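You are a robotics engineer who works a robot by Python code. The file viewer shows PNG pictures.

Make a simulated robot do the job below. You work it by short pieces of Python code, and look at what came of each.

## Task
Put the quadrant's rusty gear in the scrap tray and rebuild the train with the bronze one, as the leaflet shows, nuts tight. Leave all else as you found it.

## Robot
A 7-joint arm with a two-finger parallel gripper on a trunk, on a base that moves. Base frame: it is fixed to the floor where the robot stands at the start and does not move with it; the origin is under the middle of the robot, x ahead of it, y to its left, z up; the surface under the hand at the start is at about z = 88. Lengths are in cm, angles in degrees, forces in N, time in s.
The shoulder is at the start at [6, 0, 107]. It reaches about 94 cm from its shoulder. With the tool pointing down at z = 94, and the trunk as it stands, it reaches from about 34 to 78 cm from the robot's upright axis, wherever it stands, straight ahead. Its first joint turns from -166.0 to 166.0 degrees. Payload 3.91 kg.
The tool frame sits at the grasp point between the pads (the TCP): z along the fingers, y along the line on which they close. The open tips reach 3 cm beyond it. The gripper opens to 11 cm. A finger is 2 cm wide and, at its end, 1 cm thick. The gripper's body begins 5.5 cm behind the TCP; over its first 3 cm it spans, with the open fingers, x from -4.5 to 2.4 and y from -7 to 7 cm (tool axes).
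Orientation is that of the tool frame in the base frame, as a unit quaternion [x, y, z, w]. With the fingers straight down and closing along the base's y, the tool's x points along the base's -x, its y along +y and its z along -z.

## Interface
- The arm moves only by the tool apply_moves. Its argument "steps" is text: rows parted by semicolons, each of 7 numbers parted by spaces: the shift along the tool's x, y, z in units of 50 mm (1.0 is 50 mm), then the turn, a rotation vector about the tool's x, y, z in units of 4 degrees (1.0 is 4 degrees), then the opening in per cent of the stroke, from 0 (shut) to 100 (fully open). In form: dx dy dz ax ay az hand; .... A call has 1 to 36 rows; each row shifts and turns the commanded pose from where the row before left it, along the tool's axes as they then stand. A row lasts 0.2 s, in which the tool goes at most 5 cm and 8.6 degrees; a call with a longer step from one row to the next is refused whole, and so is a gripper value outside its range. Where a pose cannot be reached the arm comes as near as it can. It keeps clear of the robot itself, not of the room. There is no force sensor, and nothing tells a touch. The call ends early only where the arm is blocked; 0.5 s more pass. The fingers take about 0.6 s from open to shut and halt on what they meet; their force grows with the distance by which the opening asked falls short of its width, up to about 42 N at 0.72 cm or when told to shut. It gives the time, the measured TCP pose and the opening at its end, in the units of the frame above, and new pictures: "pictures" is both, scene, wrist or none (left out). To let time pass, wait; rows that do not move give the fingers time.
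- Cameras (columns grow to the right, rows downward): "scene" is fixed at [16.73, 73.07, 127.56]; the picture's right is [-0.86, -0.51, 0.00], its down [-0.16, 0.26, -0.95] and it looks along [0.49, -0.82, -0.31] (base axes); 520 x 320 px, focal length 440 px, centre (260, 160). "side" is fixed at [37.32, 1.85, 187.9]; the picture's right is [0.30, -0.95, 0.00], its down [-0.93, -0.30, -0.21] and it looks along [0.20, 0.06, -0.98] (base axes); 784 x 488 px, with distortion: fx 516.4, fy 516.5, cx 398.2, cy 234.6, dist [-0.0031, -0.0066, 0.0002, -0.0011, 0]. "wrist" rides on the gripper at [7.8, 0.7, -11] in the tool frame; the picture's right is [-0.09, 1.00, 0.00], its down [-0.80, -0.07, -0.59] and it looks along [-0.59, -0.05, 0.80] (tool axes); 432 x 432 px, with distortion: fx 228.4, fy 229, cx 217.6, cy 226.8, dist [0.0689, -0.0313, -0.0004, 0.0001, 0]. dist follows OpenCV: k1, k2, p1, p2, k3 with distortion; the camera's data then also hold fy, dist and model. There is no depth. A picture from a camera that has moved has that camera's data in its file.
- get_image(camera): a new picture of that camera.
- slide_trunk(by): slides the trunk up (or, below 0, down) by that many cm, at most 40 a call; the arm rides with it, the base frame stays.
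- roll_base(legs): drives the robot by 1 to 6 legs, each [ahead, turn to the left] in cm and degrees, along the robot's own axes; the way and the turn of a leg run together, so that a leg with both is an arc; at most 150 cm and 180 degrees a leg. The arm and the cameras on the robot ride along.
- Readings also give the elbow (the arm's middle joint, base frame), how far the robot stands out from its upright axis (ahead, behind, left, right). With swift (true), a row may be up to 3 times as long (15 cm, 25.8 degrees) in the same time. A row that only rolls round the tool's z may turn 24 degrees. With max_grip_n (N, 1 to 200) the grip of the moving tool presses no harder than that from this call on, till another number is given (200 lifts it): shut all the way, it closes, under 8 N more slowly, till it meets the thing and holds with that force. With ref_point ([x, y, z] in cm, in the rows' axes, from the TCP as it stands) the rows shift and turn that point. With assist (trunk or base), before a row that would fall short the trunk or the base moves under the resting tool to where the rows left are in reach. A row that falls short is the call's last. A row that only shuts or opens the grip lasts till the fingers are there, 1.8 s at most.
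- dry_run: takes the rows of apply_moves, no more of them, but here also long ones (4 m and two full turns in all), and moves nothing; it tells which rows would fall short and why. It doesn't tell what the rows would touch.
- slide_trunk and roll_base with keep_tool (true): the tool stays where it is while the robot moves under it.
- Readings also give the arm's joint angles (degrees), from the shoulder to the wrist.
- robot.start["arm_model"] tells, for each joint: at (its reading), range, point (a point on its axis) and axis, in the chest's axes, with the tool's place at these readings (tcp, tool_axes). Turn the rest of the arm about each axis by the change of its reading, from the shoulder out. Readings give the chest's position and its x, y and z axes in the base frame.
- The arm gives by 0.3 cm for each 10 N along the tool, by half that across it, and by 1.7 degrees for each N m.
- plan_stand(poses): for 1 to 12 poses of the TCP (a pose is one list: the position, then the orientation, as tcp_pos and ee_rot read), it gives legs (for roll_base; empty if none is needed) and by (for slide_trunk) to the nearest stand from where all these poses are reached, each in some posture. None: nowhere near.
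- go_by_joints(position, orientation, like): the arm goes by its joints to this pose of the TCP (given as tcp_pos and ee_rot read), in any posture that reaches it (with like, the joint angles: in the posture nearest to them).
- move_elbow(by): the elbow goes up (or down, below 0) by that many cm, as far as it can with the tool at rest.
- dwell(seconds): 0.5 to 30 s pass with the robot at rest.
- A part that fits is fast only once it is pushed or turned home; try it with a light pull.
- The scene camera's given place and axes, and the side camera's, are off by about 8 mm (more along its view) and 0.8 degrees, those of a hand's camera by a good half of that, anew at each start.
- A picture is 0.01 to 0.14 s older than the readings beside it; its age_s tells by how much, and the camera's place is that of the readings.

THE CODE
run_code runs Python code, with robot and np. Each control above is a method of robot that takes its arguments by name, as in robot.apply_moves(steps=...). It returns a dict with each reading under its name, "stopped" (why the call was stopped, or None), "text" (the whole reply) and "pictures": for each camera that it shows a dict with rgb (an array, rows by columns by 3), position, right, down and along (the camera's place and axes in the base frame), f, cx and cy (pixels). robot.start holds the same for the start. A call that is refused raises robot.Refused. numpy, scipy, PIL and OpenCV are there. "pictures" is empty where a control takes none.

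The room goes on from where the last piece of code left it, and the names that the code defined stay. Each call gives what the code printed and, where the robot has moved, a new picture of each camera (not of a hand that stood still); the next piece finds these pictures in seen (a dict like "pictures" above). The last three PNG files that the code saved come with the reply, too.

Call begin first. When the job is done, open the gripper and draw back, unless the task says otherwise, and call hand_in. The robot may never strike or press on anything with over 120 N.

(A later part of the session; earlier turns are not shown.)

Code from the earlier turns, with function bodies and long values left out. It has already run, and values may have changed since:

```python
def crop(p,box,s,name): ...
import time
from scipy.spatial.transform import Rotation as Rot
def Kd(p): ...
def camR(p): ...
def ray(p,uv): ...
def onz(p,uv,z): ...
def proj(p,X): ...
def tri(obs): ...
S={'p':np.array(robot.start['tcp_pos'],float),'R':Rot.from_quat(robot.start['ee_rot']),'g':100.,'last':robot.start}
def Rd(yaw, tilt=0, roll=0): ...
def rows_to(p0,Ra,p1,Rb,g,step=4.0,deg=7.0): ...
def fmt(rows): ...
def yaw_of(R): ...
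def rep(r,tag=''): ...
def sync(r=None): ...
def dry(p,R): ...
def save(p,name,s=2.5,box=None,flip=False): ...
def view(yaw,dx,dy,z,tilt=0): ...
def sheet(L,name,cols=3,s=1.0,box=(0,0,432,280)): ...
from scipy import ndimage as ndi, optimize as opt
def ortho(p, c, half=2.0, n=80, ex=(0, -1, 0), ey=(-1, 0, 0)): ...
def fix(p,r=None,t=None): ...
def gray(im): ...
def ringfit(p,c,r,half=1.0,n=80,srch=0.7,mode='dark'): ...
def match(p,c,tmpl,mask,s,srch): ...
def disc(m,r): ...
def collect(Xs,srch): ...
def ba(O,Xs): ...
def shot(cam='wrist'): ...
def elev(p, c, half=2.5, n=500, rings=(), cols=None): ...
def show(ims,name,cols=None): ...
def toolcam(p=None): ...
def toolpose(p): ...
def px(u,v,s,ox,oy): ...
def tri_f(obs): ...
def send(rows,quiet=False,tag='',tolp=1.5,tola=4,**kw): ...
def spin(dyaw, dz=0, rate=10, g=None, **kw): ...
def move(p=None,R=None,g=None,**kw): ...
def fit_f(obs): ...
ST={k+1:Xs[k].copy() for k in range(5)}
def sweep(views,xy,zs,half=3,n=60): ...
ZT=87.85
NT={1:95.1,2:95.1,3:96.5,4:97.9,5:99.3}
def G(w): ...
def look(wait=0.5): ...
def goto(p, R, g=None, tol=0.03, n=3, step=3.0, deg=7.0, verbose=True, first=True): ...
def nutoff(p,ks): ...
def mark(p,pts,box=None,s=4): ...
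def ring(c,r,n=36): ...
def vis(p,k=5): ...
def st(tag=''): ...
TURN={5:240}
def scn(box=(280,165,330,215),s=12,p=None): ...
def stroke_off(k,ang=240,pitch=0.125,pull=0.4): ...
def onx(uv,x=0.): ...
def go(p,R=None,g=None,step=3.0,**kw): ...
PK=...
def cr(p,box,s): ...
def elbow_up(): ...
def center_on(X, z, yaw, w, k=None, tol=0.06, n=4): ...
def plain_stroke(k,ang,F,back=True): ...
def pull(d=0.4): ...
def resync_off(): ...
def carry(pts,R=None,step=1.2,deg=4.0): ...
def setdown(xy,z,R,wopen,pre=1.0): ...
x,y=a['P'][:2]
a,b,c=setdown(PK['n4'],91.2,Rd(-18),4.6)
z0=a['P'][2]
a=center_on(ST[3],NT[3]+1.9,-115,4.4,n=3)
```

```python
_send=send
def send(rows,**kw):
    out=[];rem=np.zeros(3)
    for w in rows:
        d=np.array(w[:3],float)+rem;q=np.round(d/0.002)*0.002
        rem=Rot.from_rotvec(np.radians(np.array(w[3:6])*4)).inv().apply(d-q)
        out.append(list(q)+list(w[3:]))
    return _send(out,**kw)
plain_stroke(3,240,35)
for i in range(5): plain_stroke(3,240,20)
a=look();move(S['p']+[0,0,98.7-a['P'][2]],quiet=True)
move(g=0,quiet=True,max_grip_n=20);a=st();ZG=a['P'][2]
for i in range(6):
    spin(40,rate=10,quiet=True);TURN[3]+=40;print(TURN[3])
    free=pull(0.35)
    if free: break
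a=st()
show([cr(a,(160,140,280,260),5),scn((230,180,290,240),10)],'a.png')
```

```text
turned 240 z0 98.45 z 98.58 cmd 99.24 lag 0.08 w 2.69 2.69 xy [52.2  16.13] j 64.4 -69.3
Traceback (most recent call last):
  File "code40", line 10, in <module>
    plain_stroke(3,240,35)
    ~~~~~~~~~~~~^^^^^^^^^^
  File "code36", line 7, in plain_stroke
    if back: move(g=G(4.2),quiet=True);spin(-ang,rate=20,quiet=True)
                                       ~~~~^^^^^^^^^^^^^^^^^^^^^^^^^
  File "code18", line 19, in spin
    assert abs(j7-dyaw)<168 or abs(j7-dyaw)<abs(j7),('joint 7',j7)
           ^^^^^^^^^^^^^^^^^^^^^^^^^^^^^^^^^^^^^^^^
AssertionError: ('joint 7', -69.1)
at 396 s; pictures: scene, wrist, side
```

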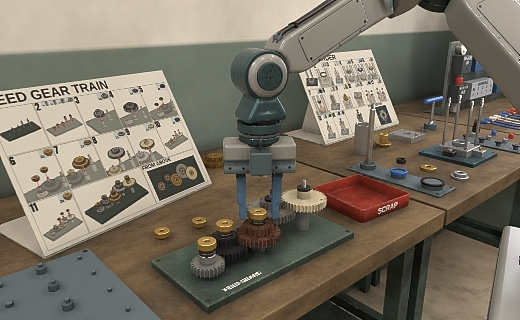

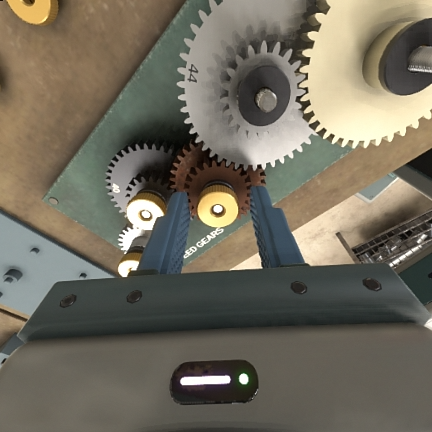

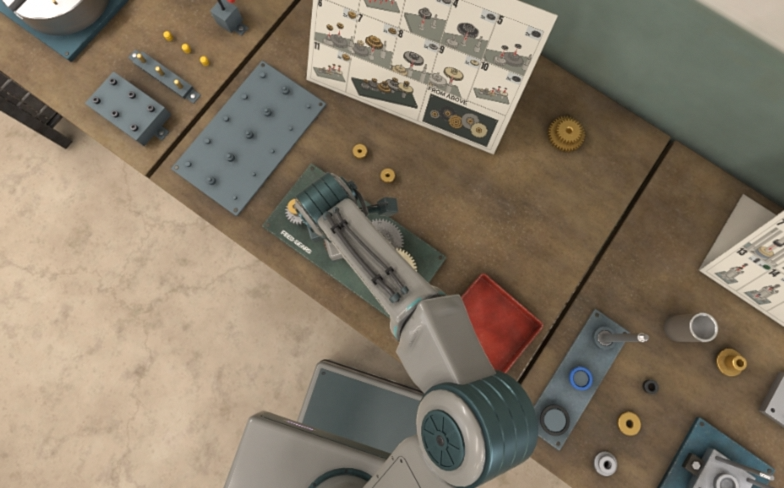

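```python
def spin(dyaw,dz=0,rate=10,g=None,**kw):
    j7=S['last']['joint angles'][6]
    assert abs(j7-0.87*dyaw)<155 or abs(j7-dyaw)<abs(j7),('joint 7',j7)
    n=max(1,int(np.ceil(abs(dyaw)/rate)));g=S['g'] if g is None else g
    return send([[0,0,-dz/n/5,0,0,-dyaw/n/4,g]]*n,**kw)
spin(-240,rate=20,quiet=True)
for i in range(5): plain_stroke(3,240,20)
a=look();move(S['p']+[0,0,98.7-a['P'][2]],quiet=True)
move(g=0,quiet=True,max_grip_n=20);a=st();ZG=a['P'][2]
for i in range(6):
    spin(40,rate=10,quiet=True);TURN[3]+=40;print(TURN[3])
    free=pull(0.35)
    if free: break
a=st()
show([cr(a,(160,140,280,260),5),scn((230,180,290,240),10)],'a.png')
```

```text
turned 480 z0 98.52 z 98.61 cmd 99.32 lag 0.37 w 2.67 2.67 xy [52.03 16.01] j 64.2 -69.7
turned 720 z0 98.74 z 98.76 cmd 99.40 lag 0.13 w 2.71 2.71 xy [52.14 16.1 ] j 64.0 -69.7
turned 960 z0 98.67 z 98.81 cmd 99.48 lag 0.07 w 2.69 2.69 xy [52.14 16.08] j 64.3 -69.4
turned 1200 z0 98.85 z 98.86 cmd 99.56 lag 0.35 w 2.7 2.7 xy [52.07 16.14] j 64.2 -70.2
turned 1440 z0 98.78 z 98.86 cmd 99.64 lag -0.02 w 2.7 2.7 xy [52.03 16.09] j 64.3 -69.5
 P [52.1  16.12 98.68] P-cmd [-0.    0.24 -0.77] rerr [-0.03 -0.37  0.  ] yaw -115.0 w 2.73 j7 138.1
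1480
  pull: z 98.65 -> 99.12
 P [52.13 16.01 99.12] P-cmd [ 0.03  0.13 -0.68] rerr [-0.13 -0.12 -0.05] yaw -75.1 w 2.73 j7 103.1
at 457 s; pictures: scene, wrist, side, a.png
```

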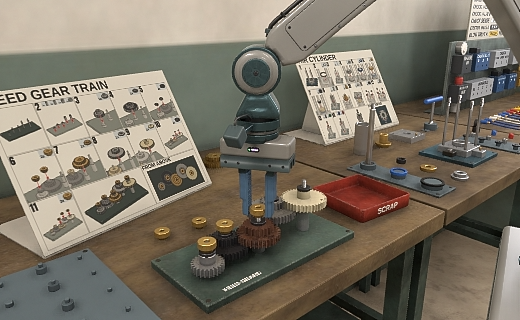

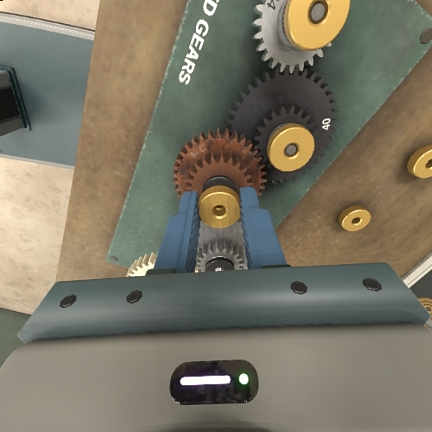

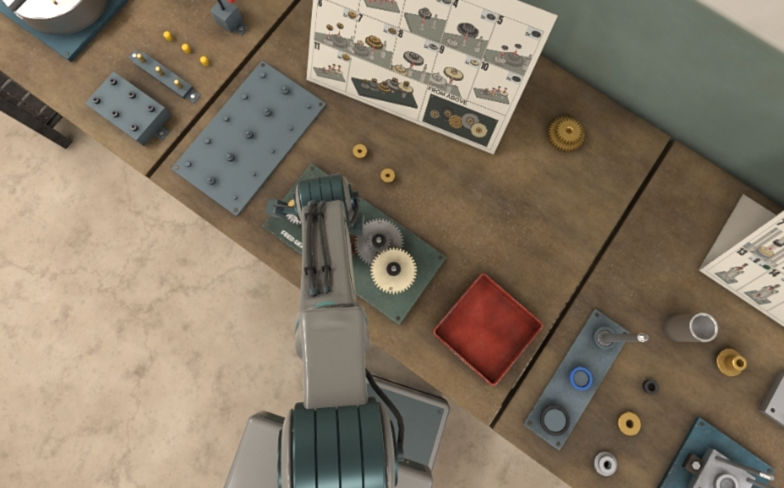

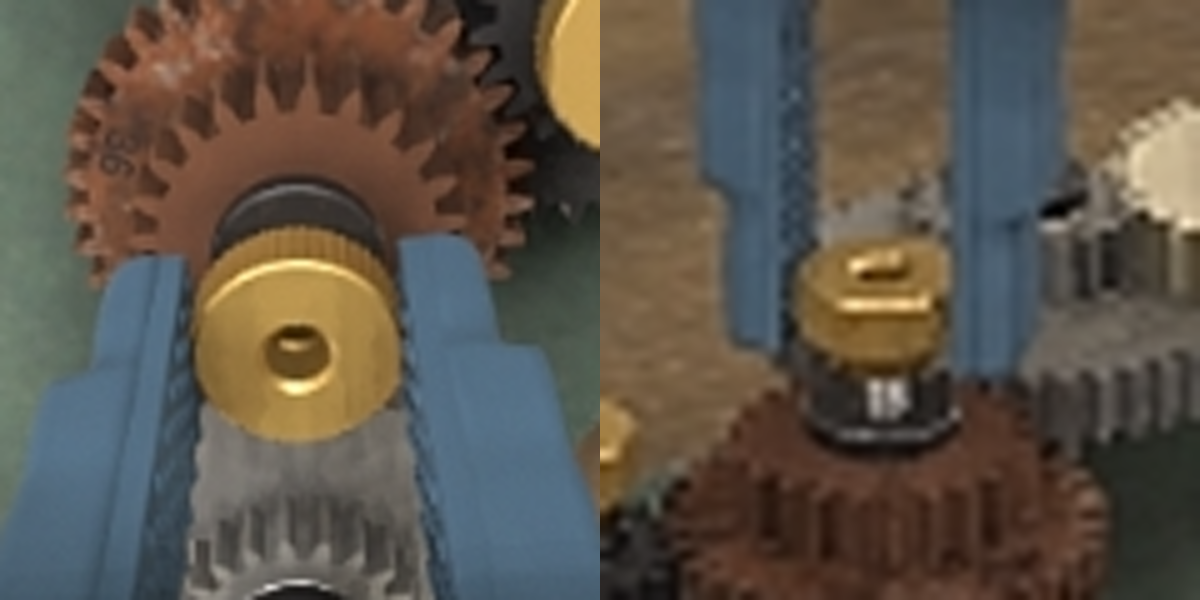

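```python
a=resync_off();x,y=a['P'][:2]
carry([[x,y,100],[x,y,103]],step=0.6)
PK['n3']=(66,5.7)
carry([[60,13,103],[66,7,101]],Rd(-45))
carry([[66,5.7,95]],Rd(-18))
a,b,c=setdown(PK['n3'],91.13,Rd(-18),4.6)
show([cr(a,(170,150,270,250),5),cr(b,(170,150,270,250),5),ortho(c,[*PK['n3'],ZT+1.6],2.5,500)],'a.png')
go([60,6,106],Rd(-18),G(4.2));elbow_up()
go([ST[5][0],ST[5][1],106],Rd(-100));a=goto([ST[5][0],ST[5][1],103.2],Rd(-100),tol=0.1,n=1);W5=a
show([ortho(a,[ST[5][0],ST[5][1],97.7],2,500),ortho(a,[ST[4][0],ST[4][1],96.3],2,500),cr(a,(160,120,280,240),5)],'b.png')
```

```text
at [65.95  5.65 92.04] e [0.05 0.05 0.09] er [-0.08  0.03  0.06] off [ 0.02 -0.08  0.77] it 0 w 2.73 j7 39.3
down P [66.01  5.7  91.32] P-cmd [-0.01  0.09 -0.59] rerr [ 0.15  0.06 -0.13] yaw -18.1 w 2.73 j7 39.3
open P [66.02  5.73 91.26] P-cmd [ 0.    0.12 -0.64] rerr [ 0.14  0.12 -0.12] yaw -18.1 w 4.62 j7 39.3
at [ 48.85   5.33 103.31] e [ 0.19 -0.19 -0.11] er [ 0.04  0.22 -0.04] off [ 0.17 -0.24  0.65] it 1 w 4.21 j7 108.4
at 480 s; pictures: scene, wrist, side, a.png, b.png
```

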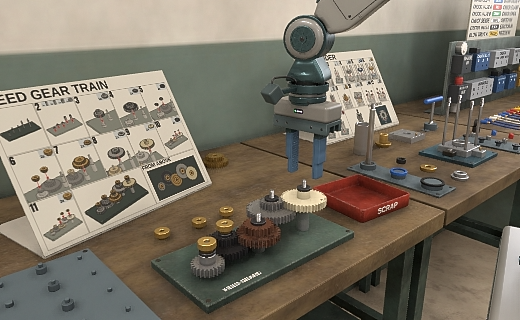

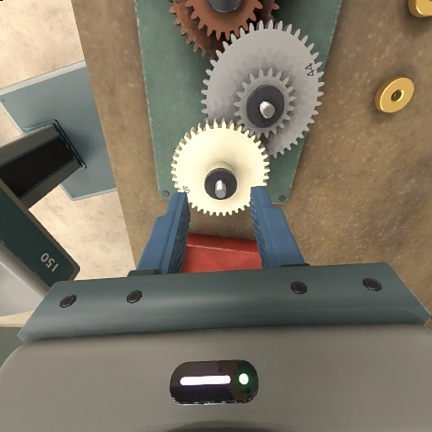

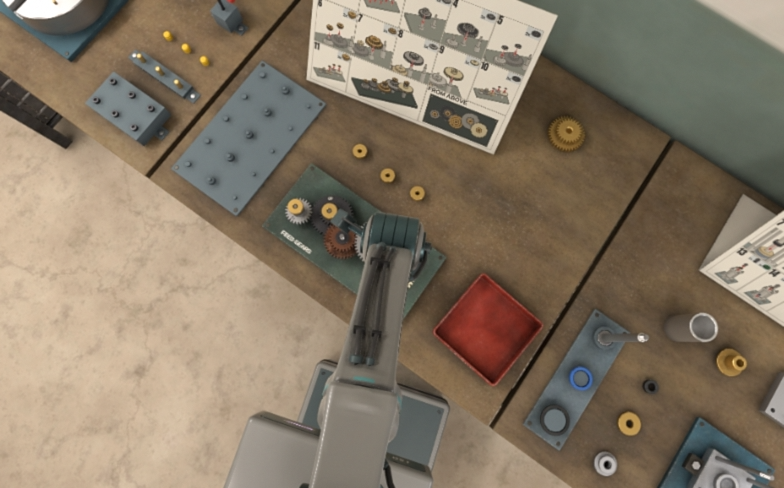

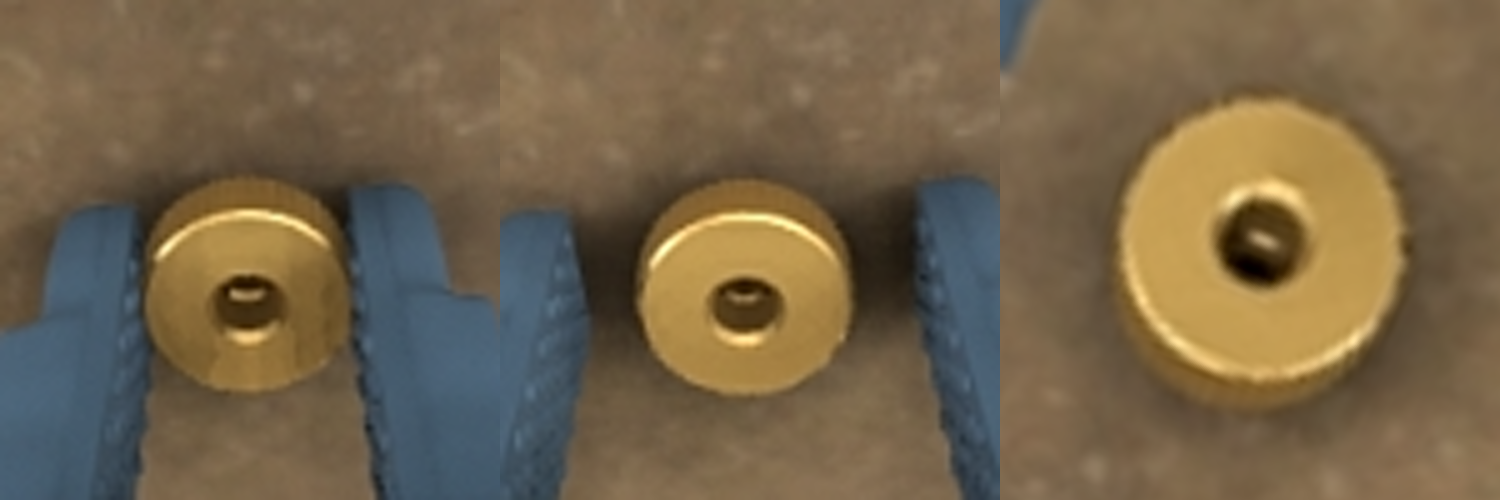

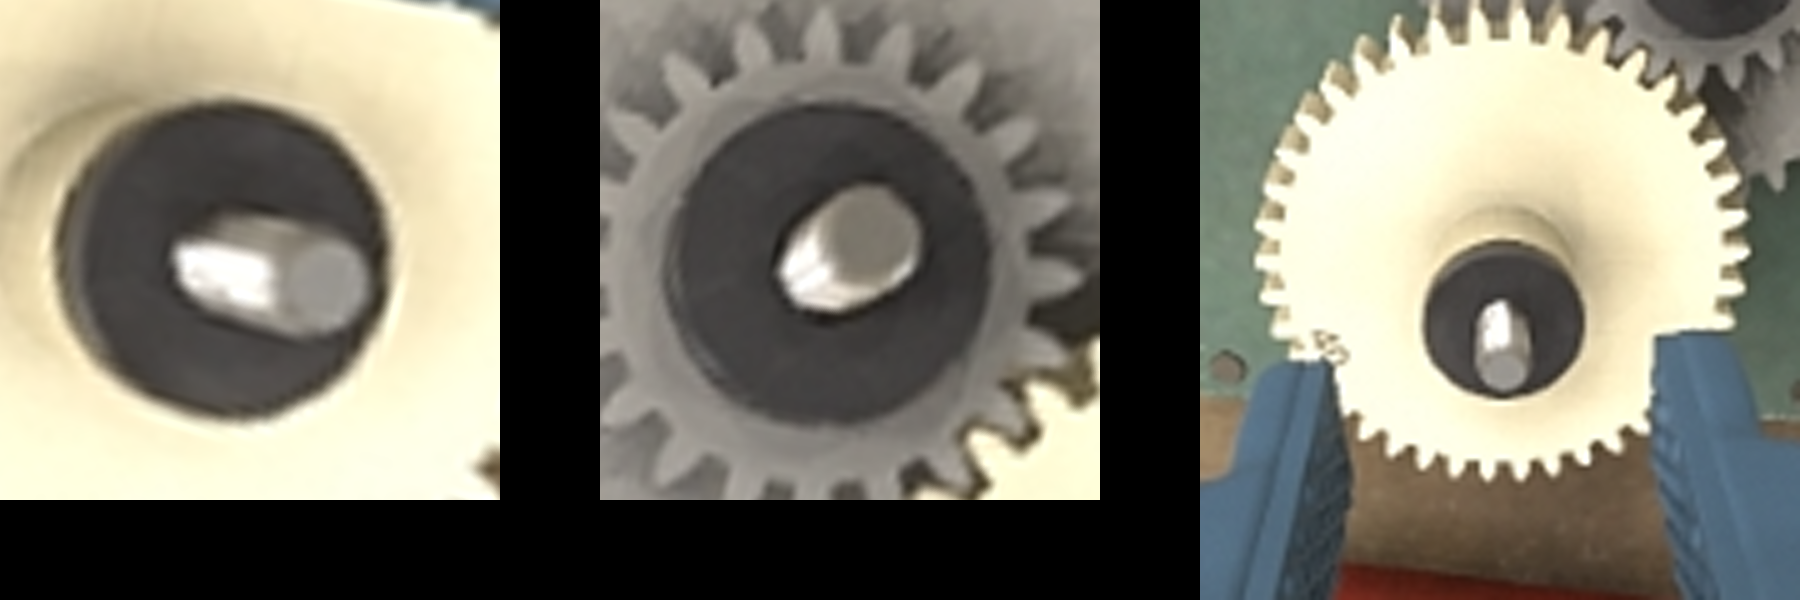

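```python
def samp(img,uv):
    return ndi.map_coordinates(img,[uv[:,1],uv[:,0]],order=3,mode='nearest')
def bluemask(p):
    im=p['rgb'].astype(int);m=(im[...,2]-im[...,0]>22)&(im[...,2]-im[...,1]>8)
    m=ndi.binary_dilation(ndi.binary_opening(m,iterations=1),iterations=2)
    U,V=np.meshgrid(np.arange(432),np.arange(432));m|=V>(279-U*0.048)
    return m
def cylfit(p,c,r,zt,zb,sign=1,chan=None,srch=0.3,fitr=False,side=None,n=72,dbg=False,it=3):
    # fit the outline of an upright cylinder (top zt, bottom zb); sign=+1: brighter outside
    img=gray(p['rgb']) if chan is None else chan(p['rgb'].astype(np.float32))
    bm=bluemask(p);c=np.array(c[:2],float);o=np.array(p['position']);th=np.linspace(0,2*np.pi,n,endpoint=False);N=np.stack([np.cos(th),np.sin(th)],1)
    for k in range(it):
        near=((o[:2]-(c+r*N))*N).sum(1)>0;z=np.where(near,zb,zt)
        d=np.linspace(-srch,srch,41);pts=[];W=[];idx=[]
        XY=c+(r+d)[None,:,None]*N[:,None,:];X=np.concatenate([XY,np.repeat(z[:,None,None],41,1)],2)
        uv=proj(p,X.reshape(-1,3));I=samp(img,uv).reshape(n,41);uv=uv.reshape(n,41,2)
        for i in range(n):
            if side=='far' and near[i] or side=='near' and not near[i]: continue
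            g=np.gradient(I[i],d)*sign if sign else np.abs(np.gradient(I[i],d));j=int(g.argmax())
            u=np.round(uv[i,j]).astype(int)
            if not(0<j<40) or not(2<u[0]<429 and 2<u[1]<429) or bm[u[1],u[0]] or g[j]<=20: continue
            dj=(g[j-1]-g[j+1])/(2*(g[j-1]-2*g[j]+g[j+1])-1e-9)
            pts.append(c+(r+d[j]+dj*(d[1]-d[0]))*N[i]);W.append(min(g[j],300)**.5);idx.append(i)
        pts=np.array(pts);W=np.array(W);W/=W.mean()
        f=lambda x:(np.linalg.norm(pts-x[:2],axis=1)-(x[2] if fitr else r))*W
        q=opt.least_squares(f,np.r_[c,r],loss='cauchy',f_scale=0.02);c=q.x[:2];rr=q.x[2] if fitr else r
        srch=max(0.15,srch*0.6)
    res=np.median(np.abs(q.fun))
    if dbg: return c,rr,res,np.c_[pts,z[idx]]
    return c,rr,res,len(pts)
WT={3:94.9,4:96.3,5:97.7}
for k in(4,5):
    c,rr,res,pts=cylfit(W5,ST[k],1.3,WT[k]-0.08,WT[k]-0.37,fitr=True,dbg=True);print(k,c-ST[k][:2],rr,res,len(pts))
show([mark(W5,pts,(190,150,250,210),10)],'a.png')
print(W5['P'])
```

```text
4 [-0.10057824  0.14405438] 1.3016879723216652 0.006325346562954581 72
5 [-0.09838435  0.12448546] 1.2932016797799761 0.00819359282852461 72
[ 48.84506812   5.32724727 103.30837336]
at 480 s; pictures: a.png
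```

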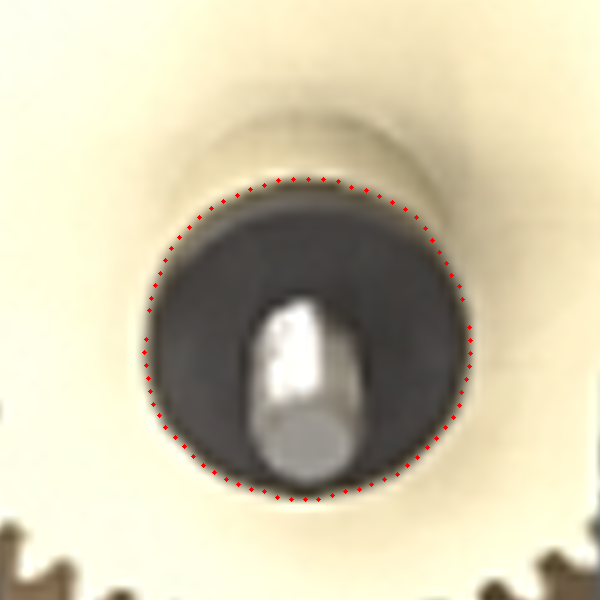

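```python
def servo(find,z,R,g=None,tol=0.06,tolz=0.08,n=5,xy0=None,gain=0.85,off_xy=(0,0)):
    # find(p) -> apparent xy of the target in that picture
    if xy0 is not None: go([xy0[0],xy0[1],z],R,g,step=1.0)
    for i in range(n):
        a=look();Y=find(a)
        e=np.array([Y[0]+off_xy[0],Y[1]+off_xy[1],z])-a['P'];er=R*a['R'].inv()
        print('  e',np.round(e,2),'er',np.round(np.degrees(er.as_rotvec()),2))
        if (np.abs(e[:2]).max()<tol and abs(e[2])<tolz) or i==n-1: break
        assert np.linalg.norm(e)<0.8
        move(S['p']+gain*e,(er*S['R']) if np.degrees(er.magnitude())>0.4 else None,quiet=True)
    if xy0 is not None: S['off']=S['p']+e-np.array([xy0[0],xy0[1],z])
    a['e']=e
    return a
S['off']=np.array([0.1,-0.1,0.62])
fw=lambda k:(lambda p:cylfit(p,ST[k],1.3,WT[k]-0.08,WT[k]-0.37)[0])
a=servo(fw(5),100.28,Rd(-100),G(3.8),xy0=ST[5]);print(S['off'])
move(g=0,max_grip_n=12,quiet=True);b=st('grip')
show([cr(a,(170,150,270,250),6),cr(b,(170,150,270,250),6),scn((280,165,330,215),12)],'a.png')
```

```text
e [0.06 0.2  0.19] er [ 0.01  0.3  -0.05]
  e [0.03 0.08 0.05] er [ 0.07  0.21 -0.09]
  e [-0.07 -0.09 -0.1 ] er [ 0.05  0.33 -0.05]
  e [ 0.01 -0.04 -0.08] er [ 0.07  0.35 -0.04]
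[0.12321353 0.00792731 0.6624984 ]
grip P [ 49.18   5.23 100.34] P-cmd [ 0.03  0.05 -0.68] rerr [-0.1  -0.35  0.04] yaw -100.0 w 2.52 j7 108.7
at 486 s; pictures: scene, wrist, side, a.png
```

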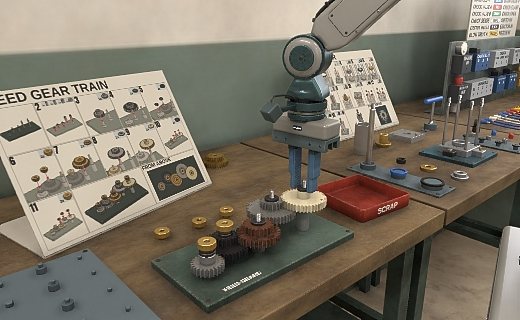

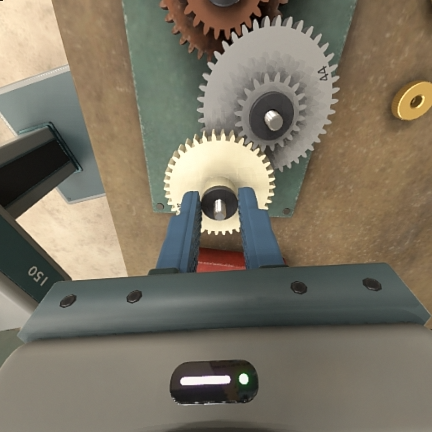

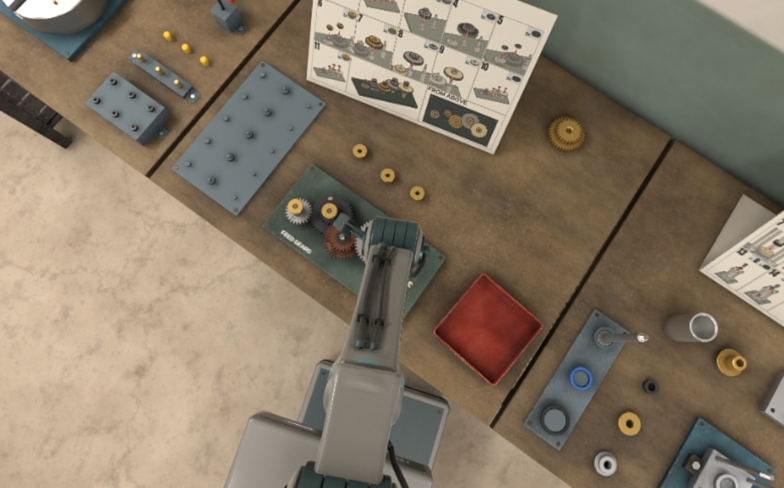

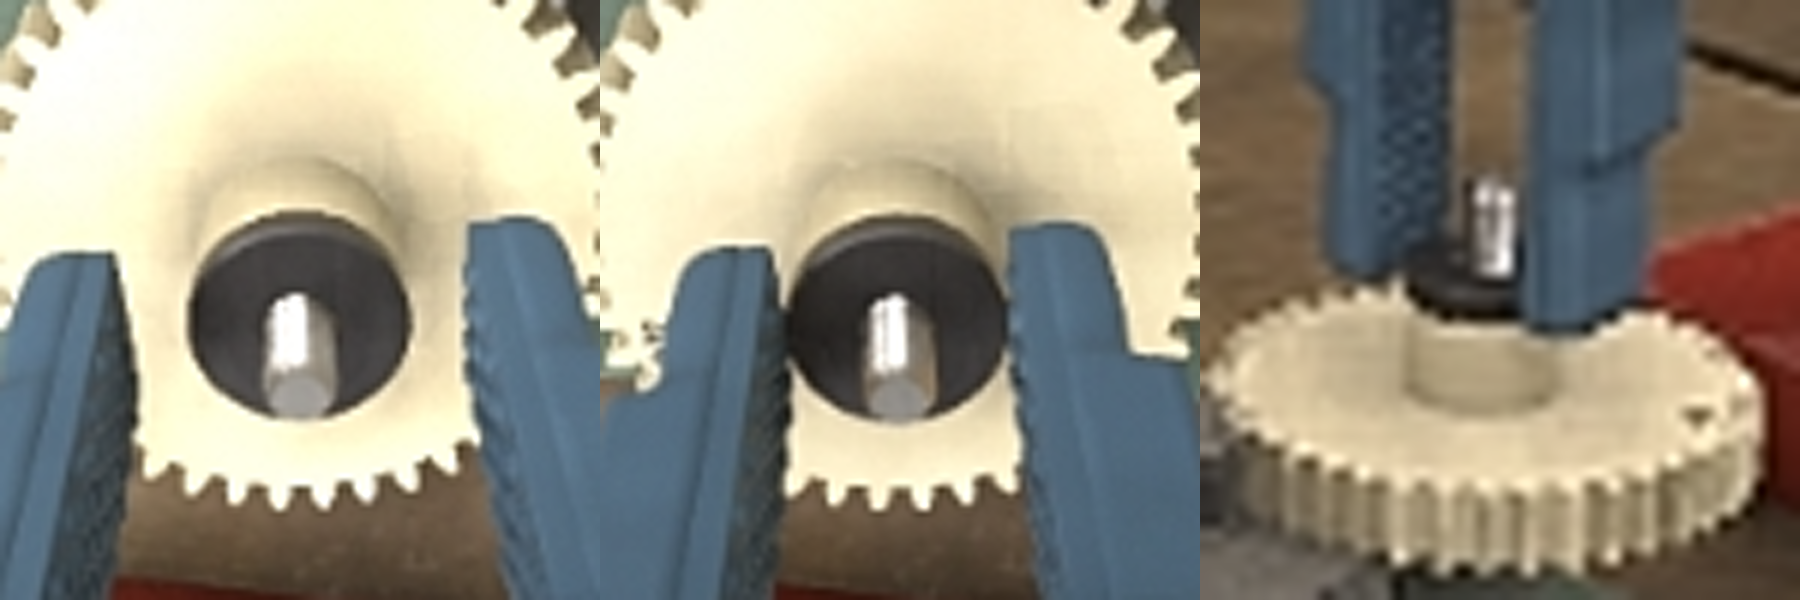

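```python
HH=[b]
for dz in(0.5,0.6,1.2):
    move(S['p']+[0,0,dz],quiet=True,step=0.3);HH.append(st(dz))
show([cr(h,(180,160,260,240),5) for h in HH]+[scn((280,155,330,205),8)],'a.png',3)
```

```text
0.5 P [ 49.08   5.37 100.79] P-cmd [-0.07  0.19 -0.73] rerr [-0.03 -0.34  0.07] yaw -99.9 w 2.52 j7 108.7
0.6 P [ 49.04   5.33 101.35] P-cmd [-0.11  0.15 -0.77] rerr [-0.01 -0.29  0.11] yaw -99.9 w 2.52 j7 108.6
1.2 P [ 49.09   5.29 102.65] P-cmd [-0.06  0.11 -0.67] rerr [ 0.01 -0.33  0.02] yaw -100.0 w 2.52 j7 108.4
at 490 s; pictures: scene, wrist, side, a.png
```

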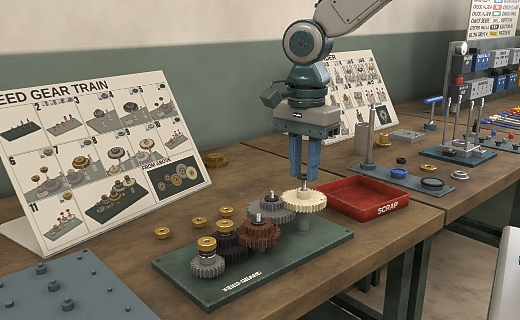

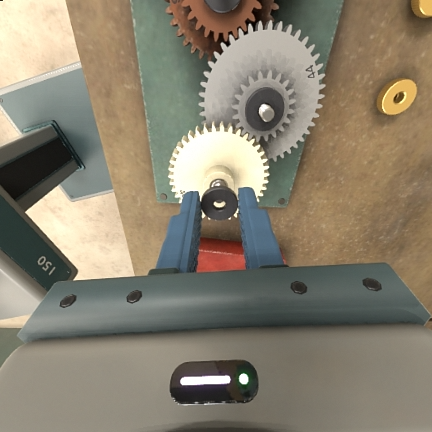

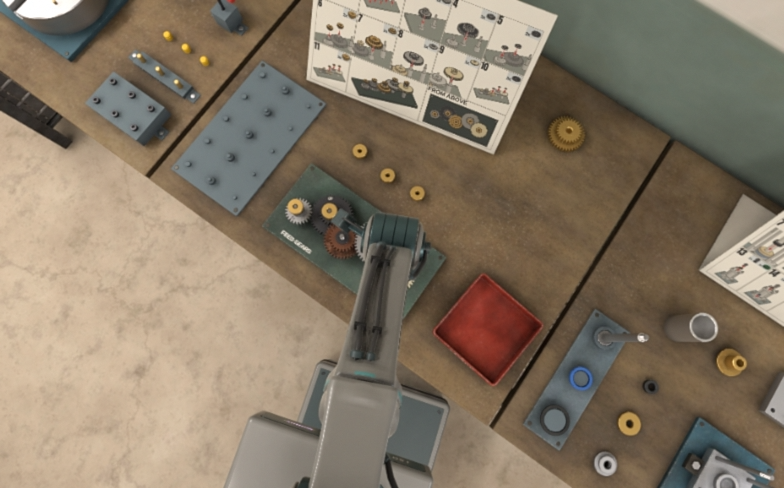

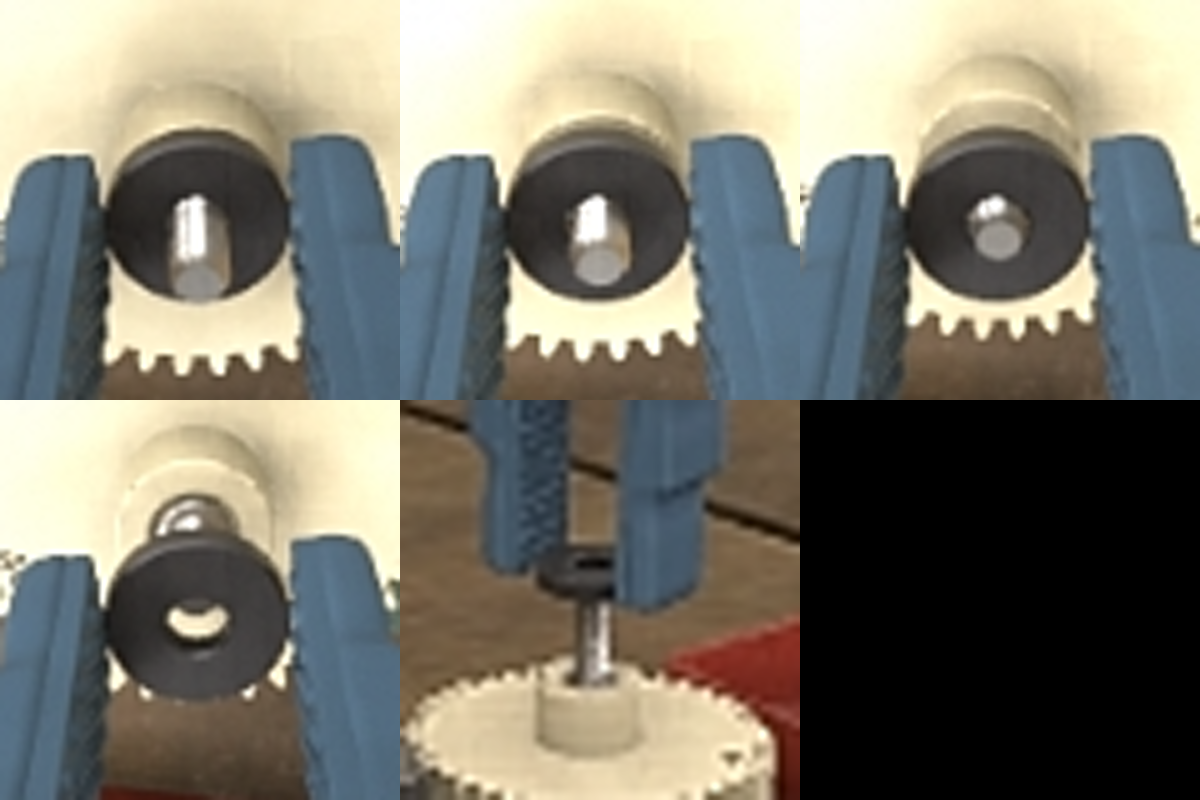

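```python
PK.update(w5=(64,-0.8),w4=(62,-7.2),w3=(60,-13.6),g5=(72.3,-4.0),g4=(69.5,-14.5),br=(64,-24))
resync_off()
carry([[49.05,5.2,103.5],[58,1,103.5]],Rd(-70));carry([[64,-0.8,97]],Rd(-18));carry([[64,-0.8,92.5]])
a=goto([64,-0.8,91.5],Rd(-18),tol=0.12,n=1,step=0.6)
def feel(dz=0.15,n=8,thr=0.3):
    # step down until the hand lags the command by thr; returns the contact height
    a=look();o=S['p'][2]-a['P'][2];Z=[]
    for i in range(n):
        move(S['p']-[0,0,dz],quiet=True);a=look();lag=a['P'][2]-(S['p'][2]-o);Z.append(round(a['P'][2],2))
        if lag>thr: break
    print('  feel',Z,'lag %.2f'%lag);a['lag']=lag
    return a
a=feel(0.15,7,0.22)
show([cr(a,(180,160,260,240),6),scn((230,170,290,230),9)],'a.png')
```

```text
at [64.04 -0.81 91.54] e [-0.04  0.01 -0.04] er [ 0.02  0.2  -0.04] off [ 0.02 -0.1   0.63] it 0 w 2.52 j7 28.6
  feel [np.float64(91.25), np.float64(91.14), np.float64(91.1), np.float64(91.09), np.float64(91.0), np.float64(90.99)] lag 0.35
at 507 s; pictures: scene, wrist, side, a.png
```

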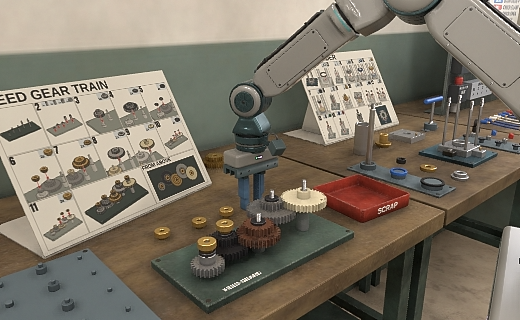

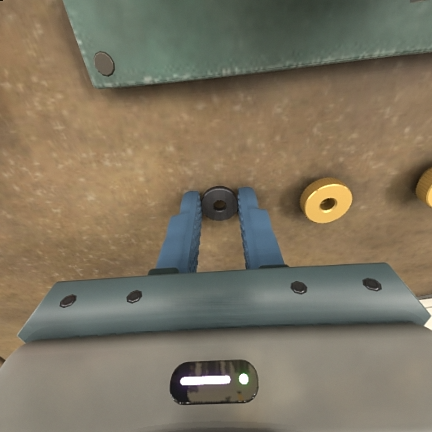

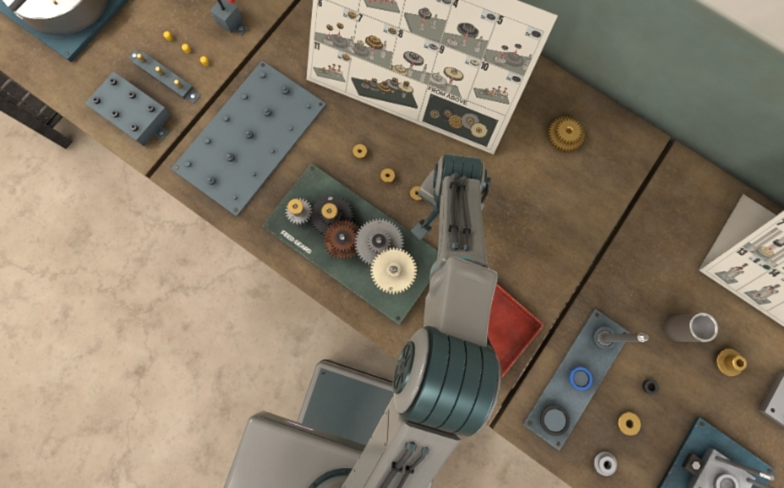

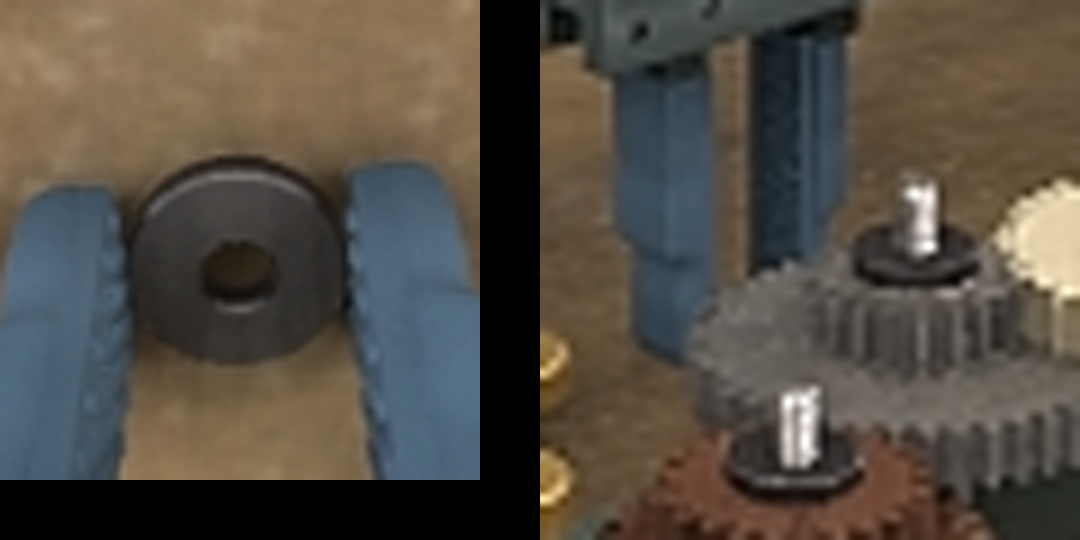

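```python
ZT=87.95
move(S['p']+[0,0,0.3],quiet=True);move(g=G(3.2),quiet=True);move(g=G(4),quiet=True);b=st()
move(S['p']+[0,0,4],quiet=True,step=1.5);c=look()
cc=cylfit(c,PK['w5'],1.3,ZT+0.37,ZT+0.08,fitr=True);print(cc);PK['w5']=tuple(cc[0])
go([60,1,105],Rd(-30));go([ST[5][0],ST[5][1],105],Rd(-100),G(4));a=goto([ST[5][0],ST[5][1],103.2],Rd(-100),tol=0.1,n=1);GC5=a
show([cr(b,(170,150,270,250),5),ortho(c,[*PK['w5'],ZT+.45],2.5,500),ortho(a,[ST[5][0],ST[5][1],97.25],2.5,500)],'a.png')
show([ortho(a,[ST[5][0],ST[5][1],95.9],5,800),ortho(a,[ST[4][0],ST[4][1],94.5],5,800)],'b.png')
```

```text
P [64.07 -0.74 91.  ] P-cmd [ 0.01  0.17 -0.57] rerr [ 0.04 -0.31  0.03] yaw -18.0 w 4.04 j7 28.7
(array([63.9612149 , -0.77214092]), np.float64(1.3064220646984184), np.float64(0.006538582615872583), 69)
at [ 49.05   5.12 103.29] e [-0.02  0.01 -0.09] er [-0.   -0.16 -0.12] off [-0.09 -0.08  0.63] it 1 w 4.08 j7 108.6
at 516 s; pictures: scene, wrist, side, a.png, b.png
```

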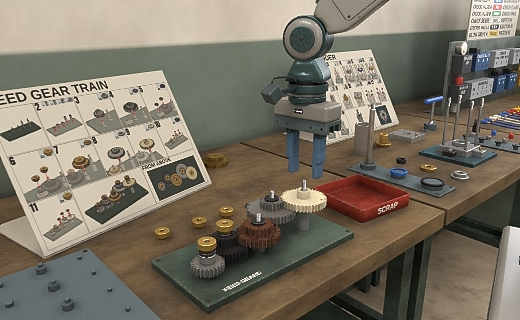

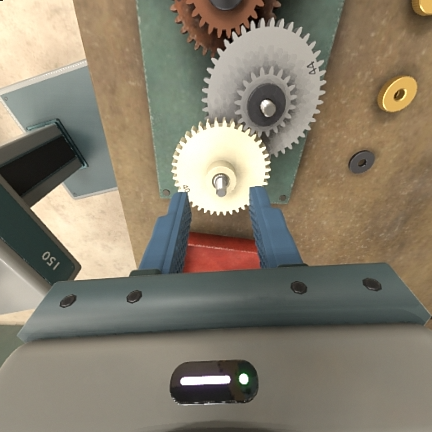

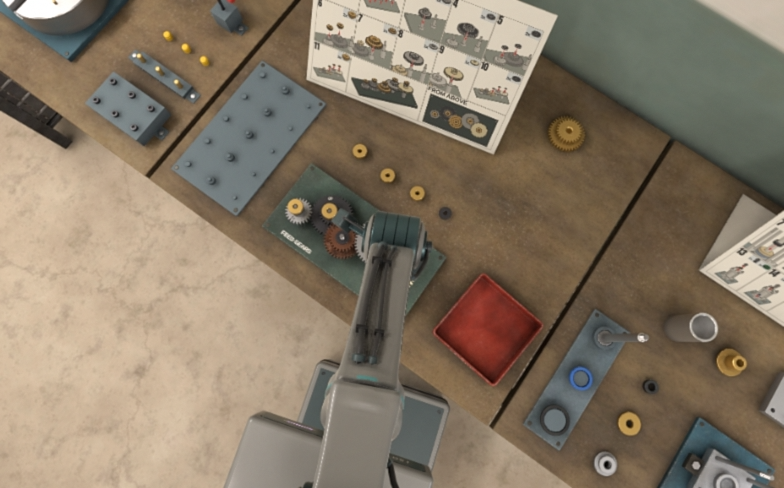

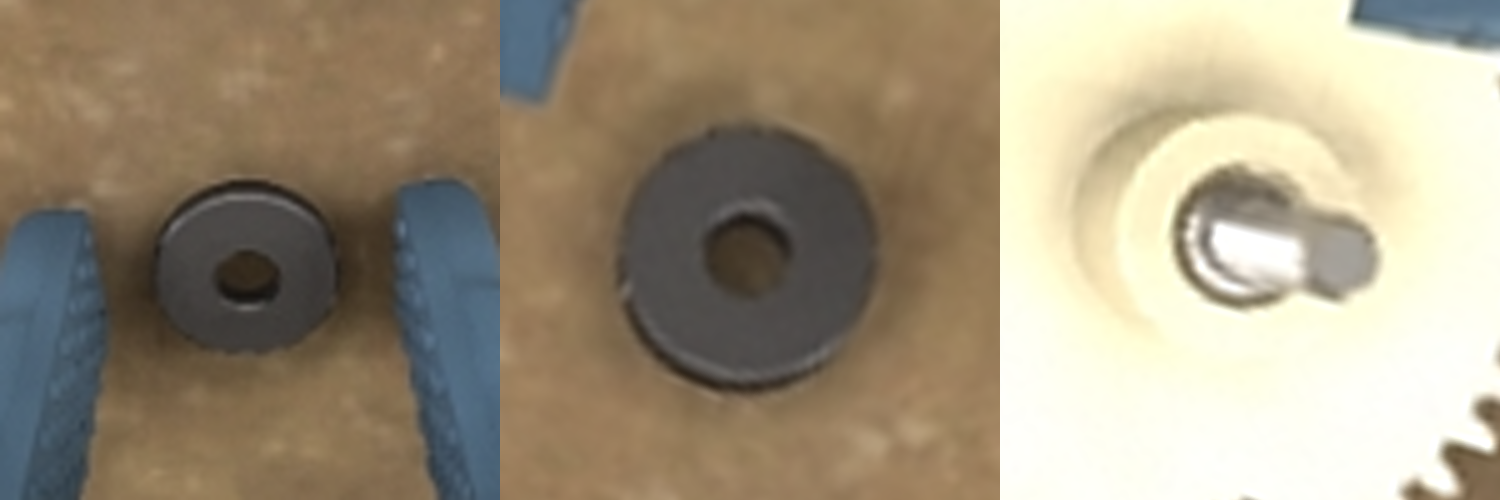

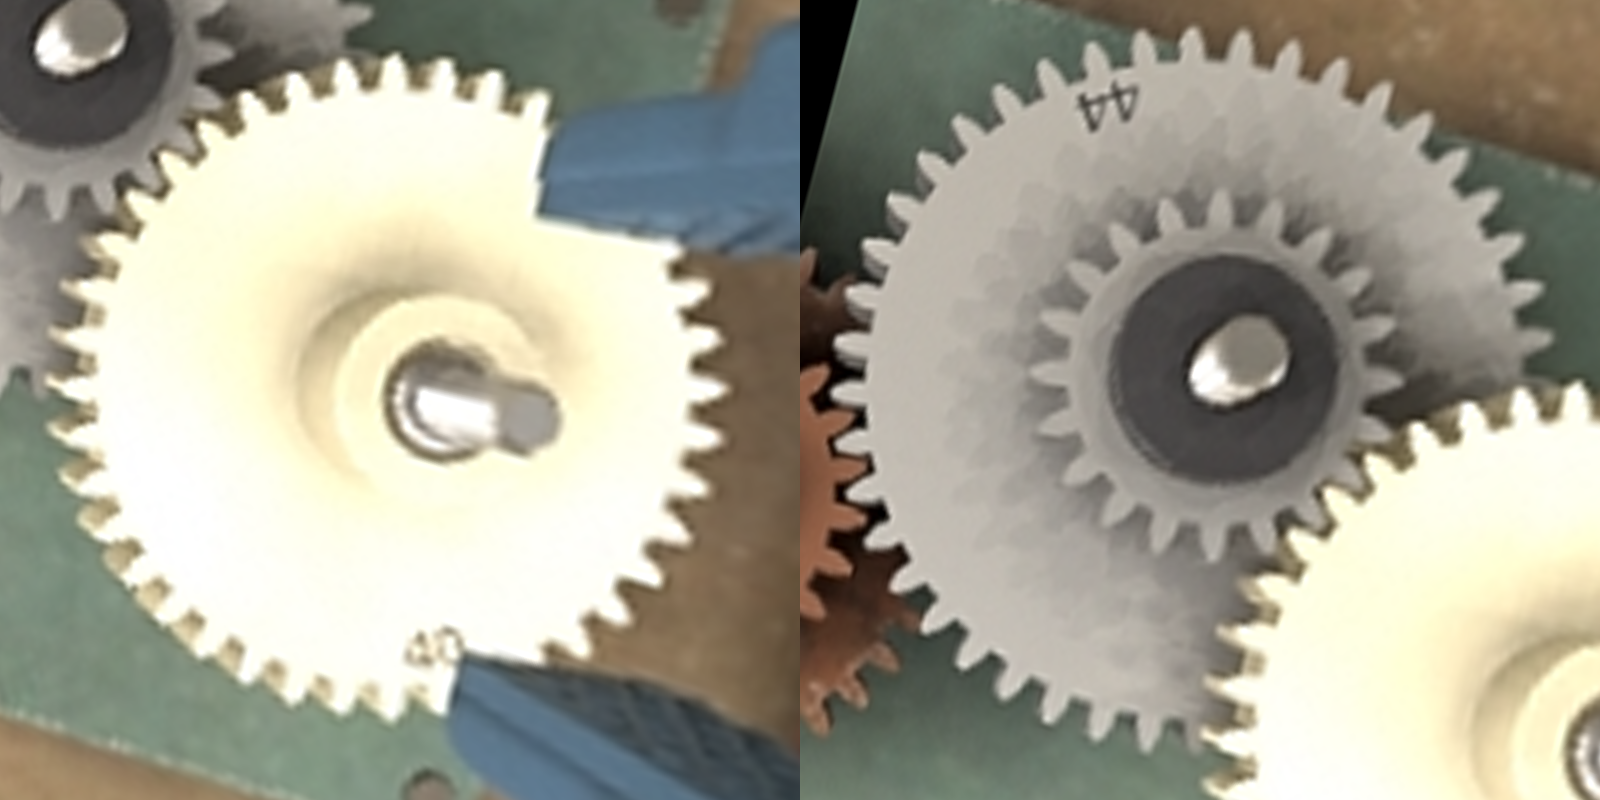

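```python
def tooth_outline(N,m=0.2,back=0.03):
    rp=N*m/2;rb=rp*np.cos(np.radians(20));inv=lambda a:np.tan(a)-a
    rs=np.linspace(rp-0.16,rp+0.18,7);h=np.array([(np.pi*m/2-back)/(2*rp)+inv(np.radians(20))-inv(np.arccos(min(1,rb/r))) for r in rs])
    f=np.stack([rs*np.cos(h),rs*np.sin(h)],1);t=np.gradient(f,axis=0);t/=np.linalg.norm(t,axis=1)[:,None];nf=np.stack([-t[:,1],t[:,0]],1)
    Pp=np.vstack([f,f*[1,-1],[[rp+m,0]]*2,[[(rp-1.25*m)*np.cos(np.pi/N),(rp-1.25*m)*np.sin(np.pi/N)]]*2])
    Nn=np.vstack([nf,nf*[1,-1],[[1,0]]*2,[[np.cos(np.pi/N),np.sin(np.pi/N)]]*2])
    A=2*np.pi*np.arange(N)/N;Z=(Pp[:,0]+1j*Pp[:,1])[None]*np.exp(1j*A)[:,None];M=(Nn[:,0]+1j*Nn[:,1])[None]*np.exp(1j*A)[:,None]
    return Z.ravel(),M.ravel()
def gearfit(p,c,z,N,srch=0.25,chan=None,excl=(),fitz=False,cap=60,ph0=None):
    img=gray(p['rgb']) if chan is None else chan(p['rgb'].astype(np.float32))
    img=np.log(np.maximum(img,0)+15)*100
    co=ndi.spline_filter(img,3);Z,M=tooth_outline(N);bm=bluemask(p)
    def pts(x,zz,d=0):
        W=(x[0]+1j*x[1])+(Z+d*M)*np.exp(1j*np.radians(x[2]));return np.stack([W.real,W.imag,np.full(len(W),zz)],1)
    def valid(x):
        X=pts(x,z);uv=proj(p,X);ok=(uv[:,0]>3)&(uv[:,0]<428)&(uv[:,1]>3)&(uv[:,1]<428);u=np.clip(np.round(uv).astype(int),0,431);ok&=~bm[u[:,1],u[:,0]]
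        for (ex,ey,ez,er) in excl:
            o=np.array(p['position']);Y=o+(X-o)*((ez-o[2])/(z-o[2]));ok&=np.hypot(Y[:,0]-ex,Y[:,1]-ey)>er
        return ok
    ok=valid([c[0],c[1],0])
    def sc(x,d=0.035):
        zz=x[3] if len(x)>3 else z
        uv=proj(p,np.vstack([pts(x,zz,-d)[ok],pts(x,zz,d)[ok]]));I=ndi.map_coordinates(co,[uv[:,1],uv[:,0]],order=3,prefilter=False,mode='nearest');n=len(I)//2
        return -np.mean(cap*np.tanh((I[:n]-I[n:])/cap))
    best=[];g=np.arange(-srch,srch+1e-6,0.1) if srch>0.06 else [0]
    for dx in g:
        for dy in g:
            for ph in (np.arange(6)*60/N if ph0 is None else [ph0]): x=[c[0]+dx,c[1]+dy,ph];best.append((sc(x,0.06),x))
    best.sort(key=lambda t:t[0]);x=np.array(best[0][1]);ok=valid(x)
    if fitz: x=np.r_[x,z]
    sim=np.vstack([x,x+np.diag([0.04,0.04,30/N,0.1][:len(x)])])
    r=opt.minimize(sc,x,method='Nelder-Mead',options=dict(initial_simplex=sim,xatol=2e-3,fatol=1e-3));x=r.x;x[2]%=360/N
    p['gpts']=pts(x,x[3] if fitz else z)[valid(x)]
    return x,-r.fun
t=time.time();ims=[]
for c,z,N,ex in[(ST[5],95.9,40,()),(ST[4],95.85,20,()),(ST[4],94.5,44,[(*ST[5][:2],95.9,4.3)])]:
    for fz in(False,True):
        x,q=gearfit(GC5,c,z,N,excl=ex,fitz=fz);print(N,np.round(x-[c[0],c[1],0,0][:len(x)],3),round(q,1))
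    ims.append(mark(GC5,GC5['gpts'],(160,10,340,230),3))
print(time.time()-t, cylfit(GC5,ST[4],1.3,WT[4]-0.08,WT[4]-0.37)[0]-ST[4][:2]);show(ims,'a.png')
```

```text
40 [0.144 0.073 8.89 ] 31.5
40 [1.3000e-01 8.0000e-03 8.9020e+00 9.5732e+01] 34.0
20 [ 0.118  0.051 16.693] 23.4
20 [ 1.6200e-01 -1.6000e-02  1.6702e+01  9.5508e+01] 26.4
44 [0.111 0.05  0.411] 36.7
44 [1.4200e-01 2.7000e-02 3.9600e-01 9.4294e+01] 41.6
1.477959394454956 [0.13195037 0.02871345]
at 516 s; pictures: a.png
```

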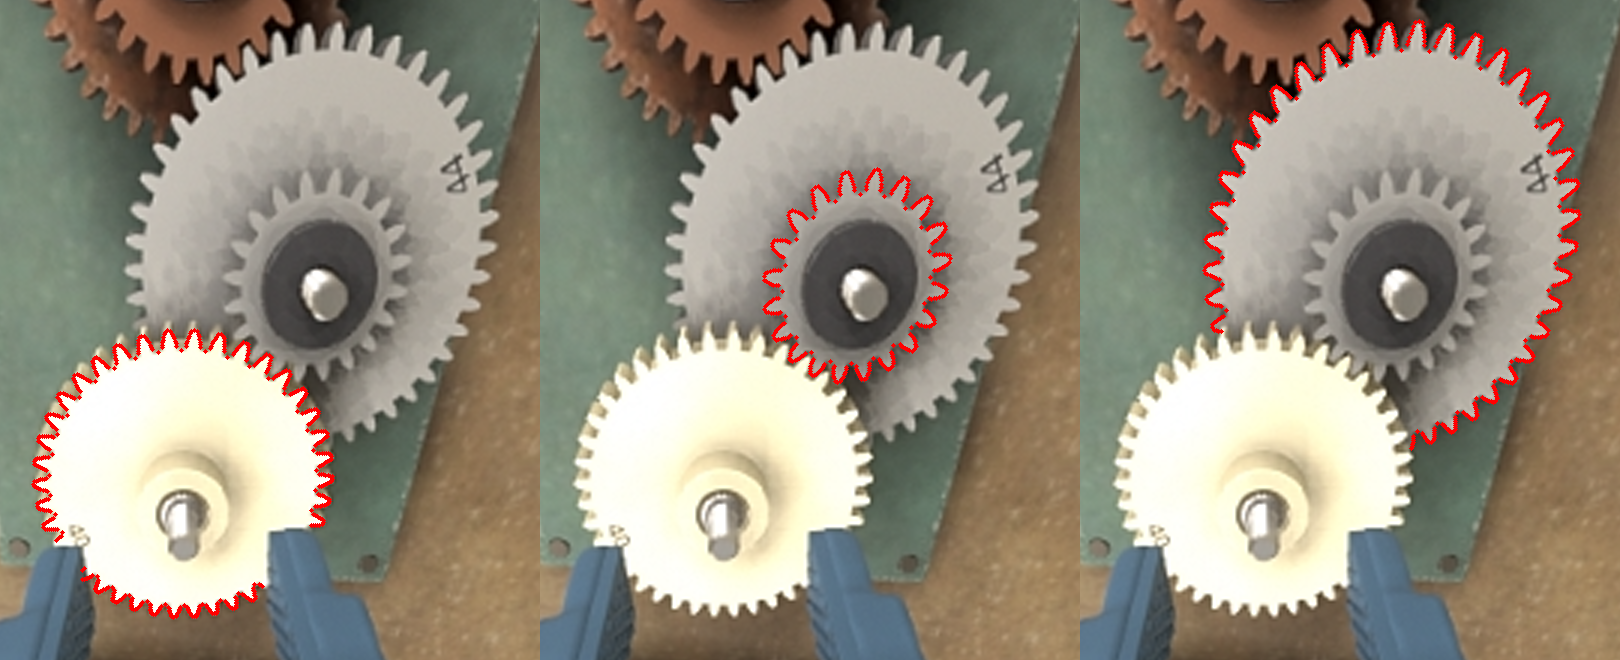

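```python
GT={3:94.45,4:95.85,5:97.25}   # top of pinion or hub
WH={2:91.7,3:93.1,4:94.5,5:95.9} # top of wheel
f5=lambda p:gearfit(p,ST[5],WH[5],40)[0][:2]
a=servo(f5,99.15,Rd(-100),G(3.8),xy0=ST[5]);print(S['off'])
move(g=0,max_grip_n=25,quiet=True);b=st('grip');HH=[b];ZG5=b['P'][2]
for dz in(0.5,1.0,1.5,2.5):
    move(S['p']+[0,0,dz],quiet=True,step=0.4);HH.append(st(dz))
    if HH[-1]['P'][2]<S['p'][2]-S['off'][2]-0.35: print('lags');break
show([cr(h,(140,100,300,260),3) for h in HH]+[scn((265,135,345,215),6)],'a.png',3)
```

```text
e [0.15 0.18 0.09] er [0.13 0.06 0.05]
  e [0.04 0.01 0.13] er [0.14 0.08 0.22]
  e [ 0.   -0.11 -0.22] er [0.08 0.02 0.23]
  e [-0.    0.2   0.23] er [0.05 0.1  0.16]
  e [ 0.01 -0.08 -0.13] er [0.11 0.05 0.24]
[0.08573161 0.06325994 0.68758279]
grip P [49.1   5.43 99.28] P-cmd [-0.01  0.15 -0.69] rerr [-0.13 -0.03 -0.24] yaw -100.2 w 2.4 j7 109.9
0.5 P [49.14  5.35 99.76] P-cmd [ 0.03  0.07 -0.71] rerr [-0.14 -0.14 -0.22] yaw -100.2 w 2.4 j7 109.8
1.0 P [ 49.17   5.38 100.79] P-cmd [ 0.05  0.1  -0.69] rerr [-0.12 -0.06 -0.24] yaw -100.2 w 2.4 j7 109.7
1.5 P [ 49.09   5.5  102.24] P-cmd [-0.02  0.22 -0.73] rerr [-0.16 -0.05 -0.27] yaw -100.3 w 2.4 j7 109.4
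2.5 P [ 49.09   5.41 104.74] P-cmd [-0.03  0.13 -0.73] rerr [-0.12 -0.13 -0.19] yaw -100.2 w 2.4 j7 109.0
at 530 s; pictures: scene, wrist, side, a.png
```

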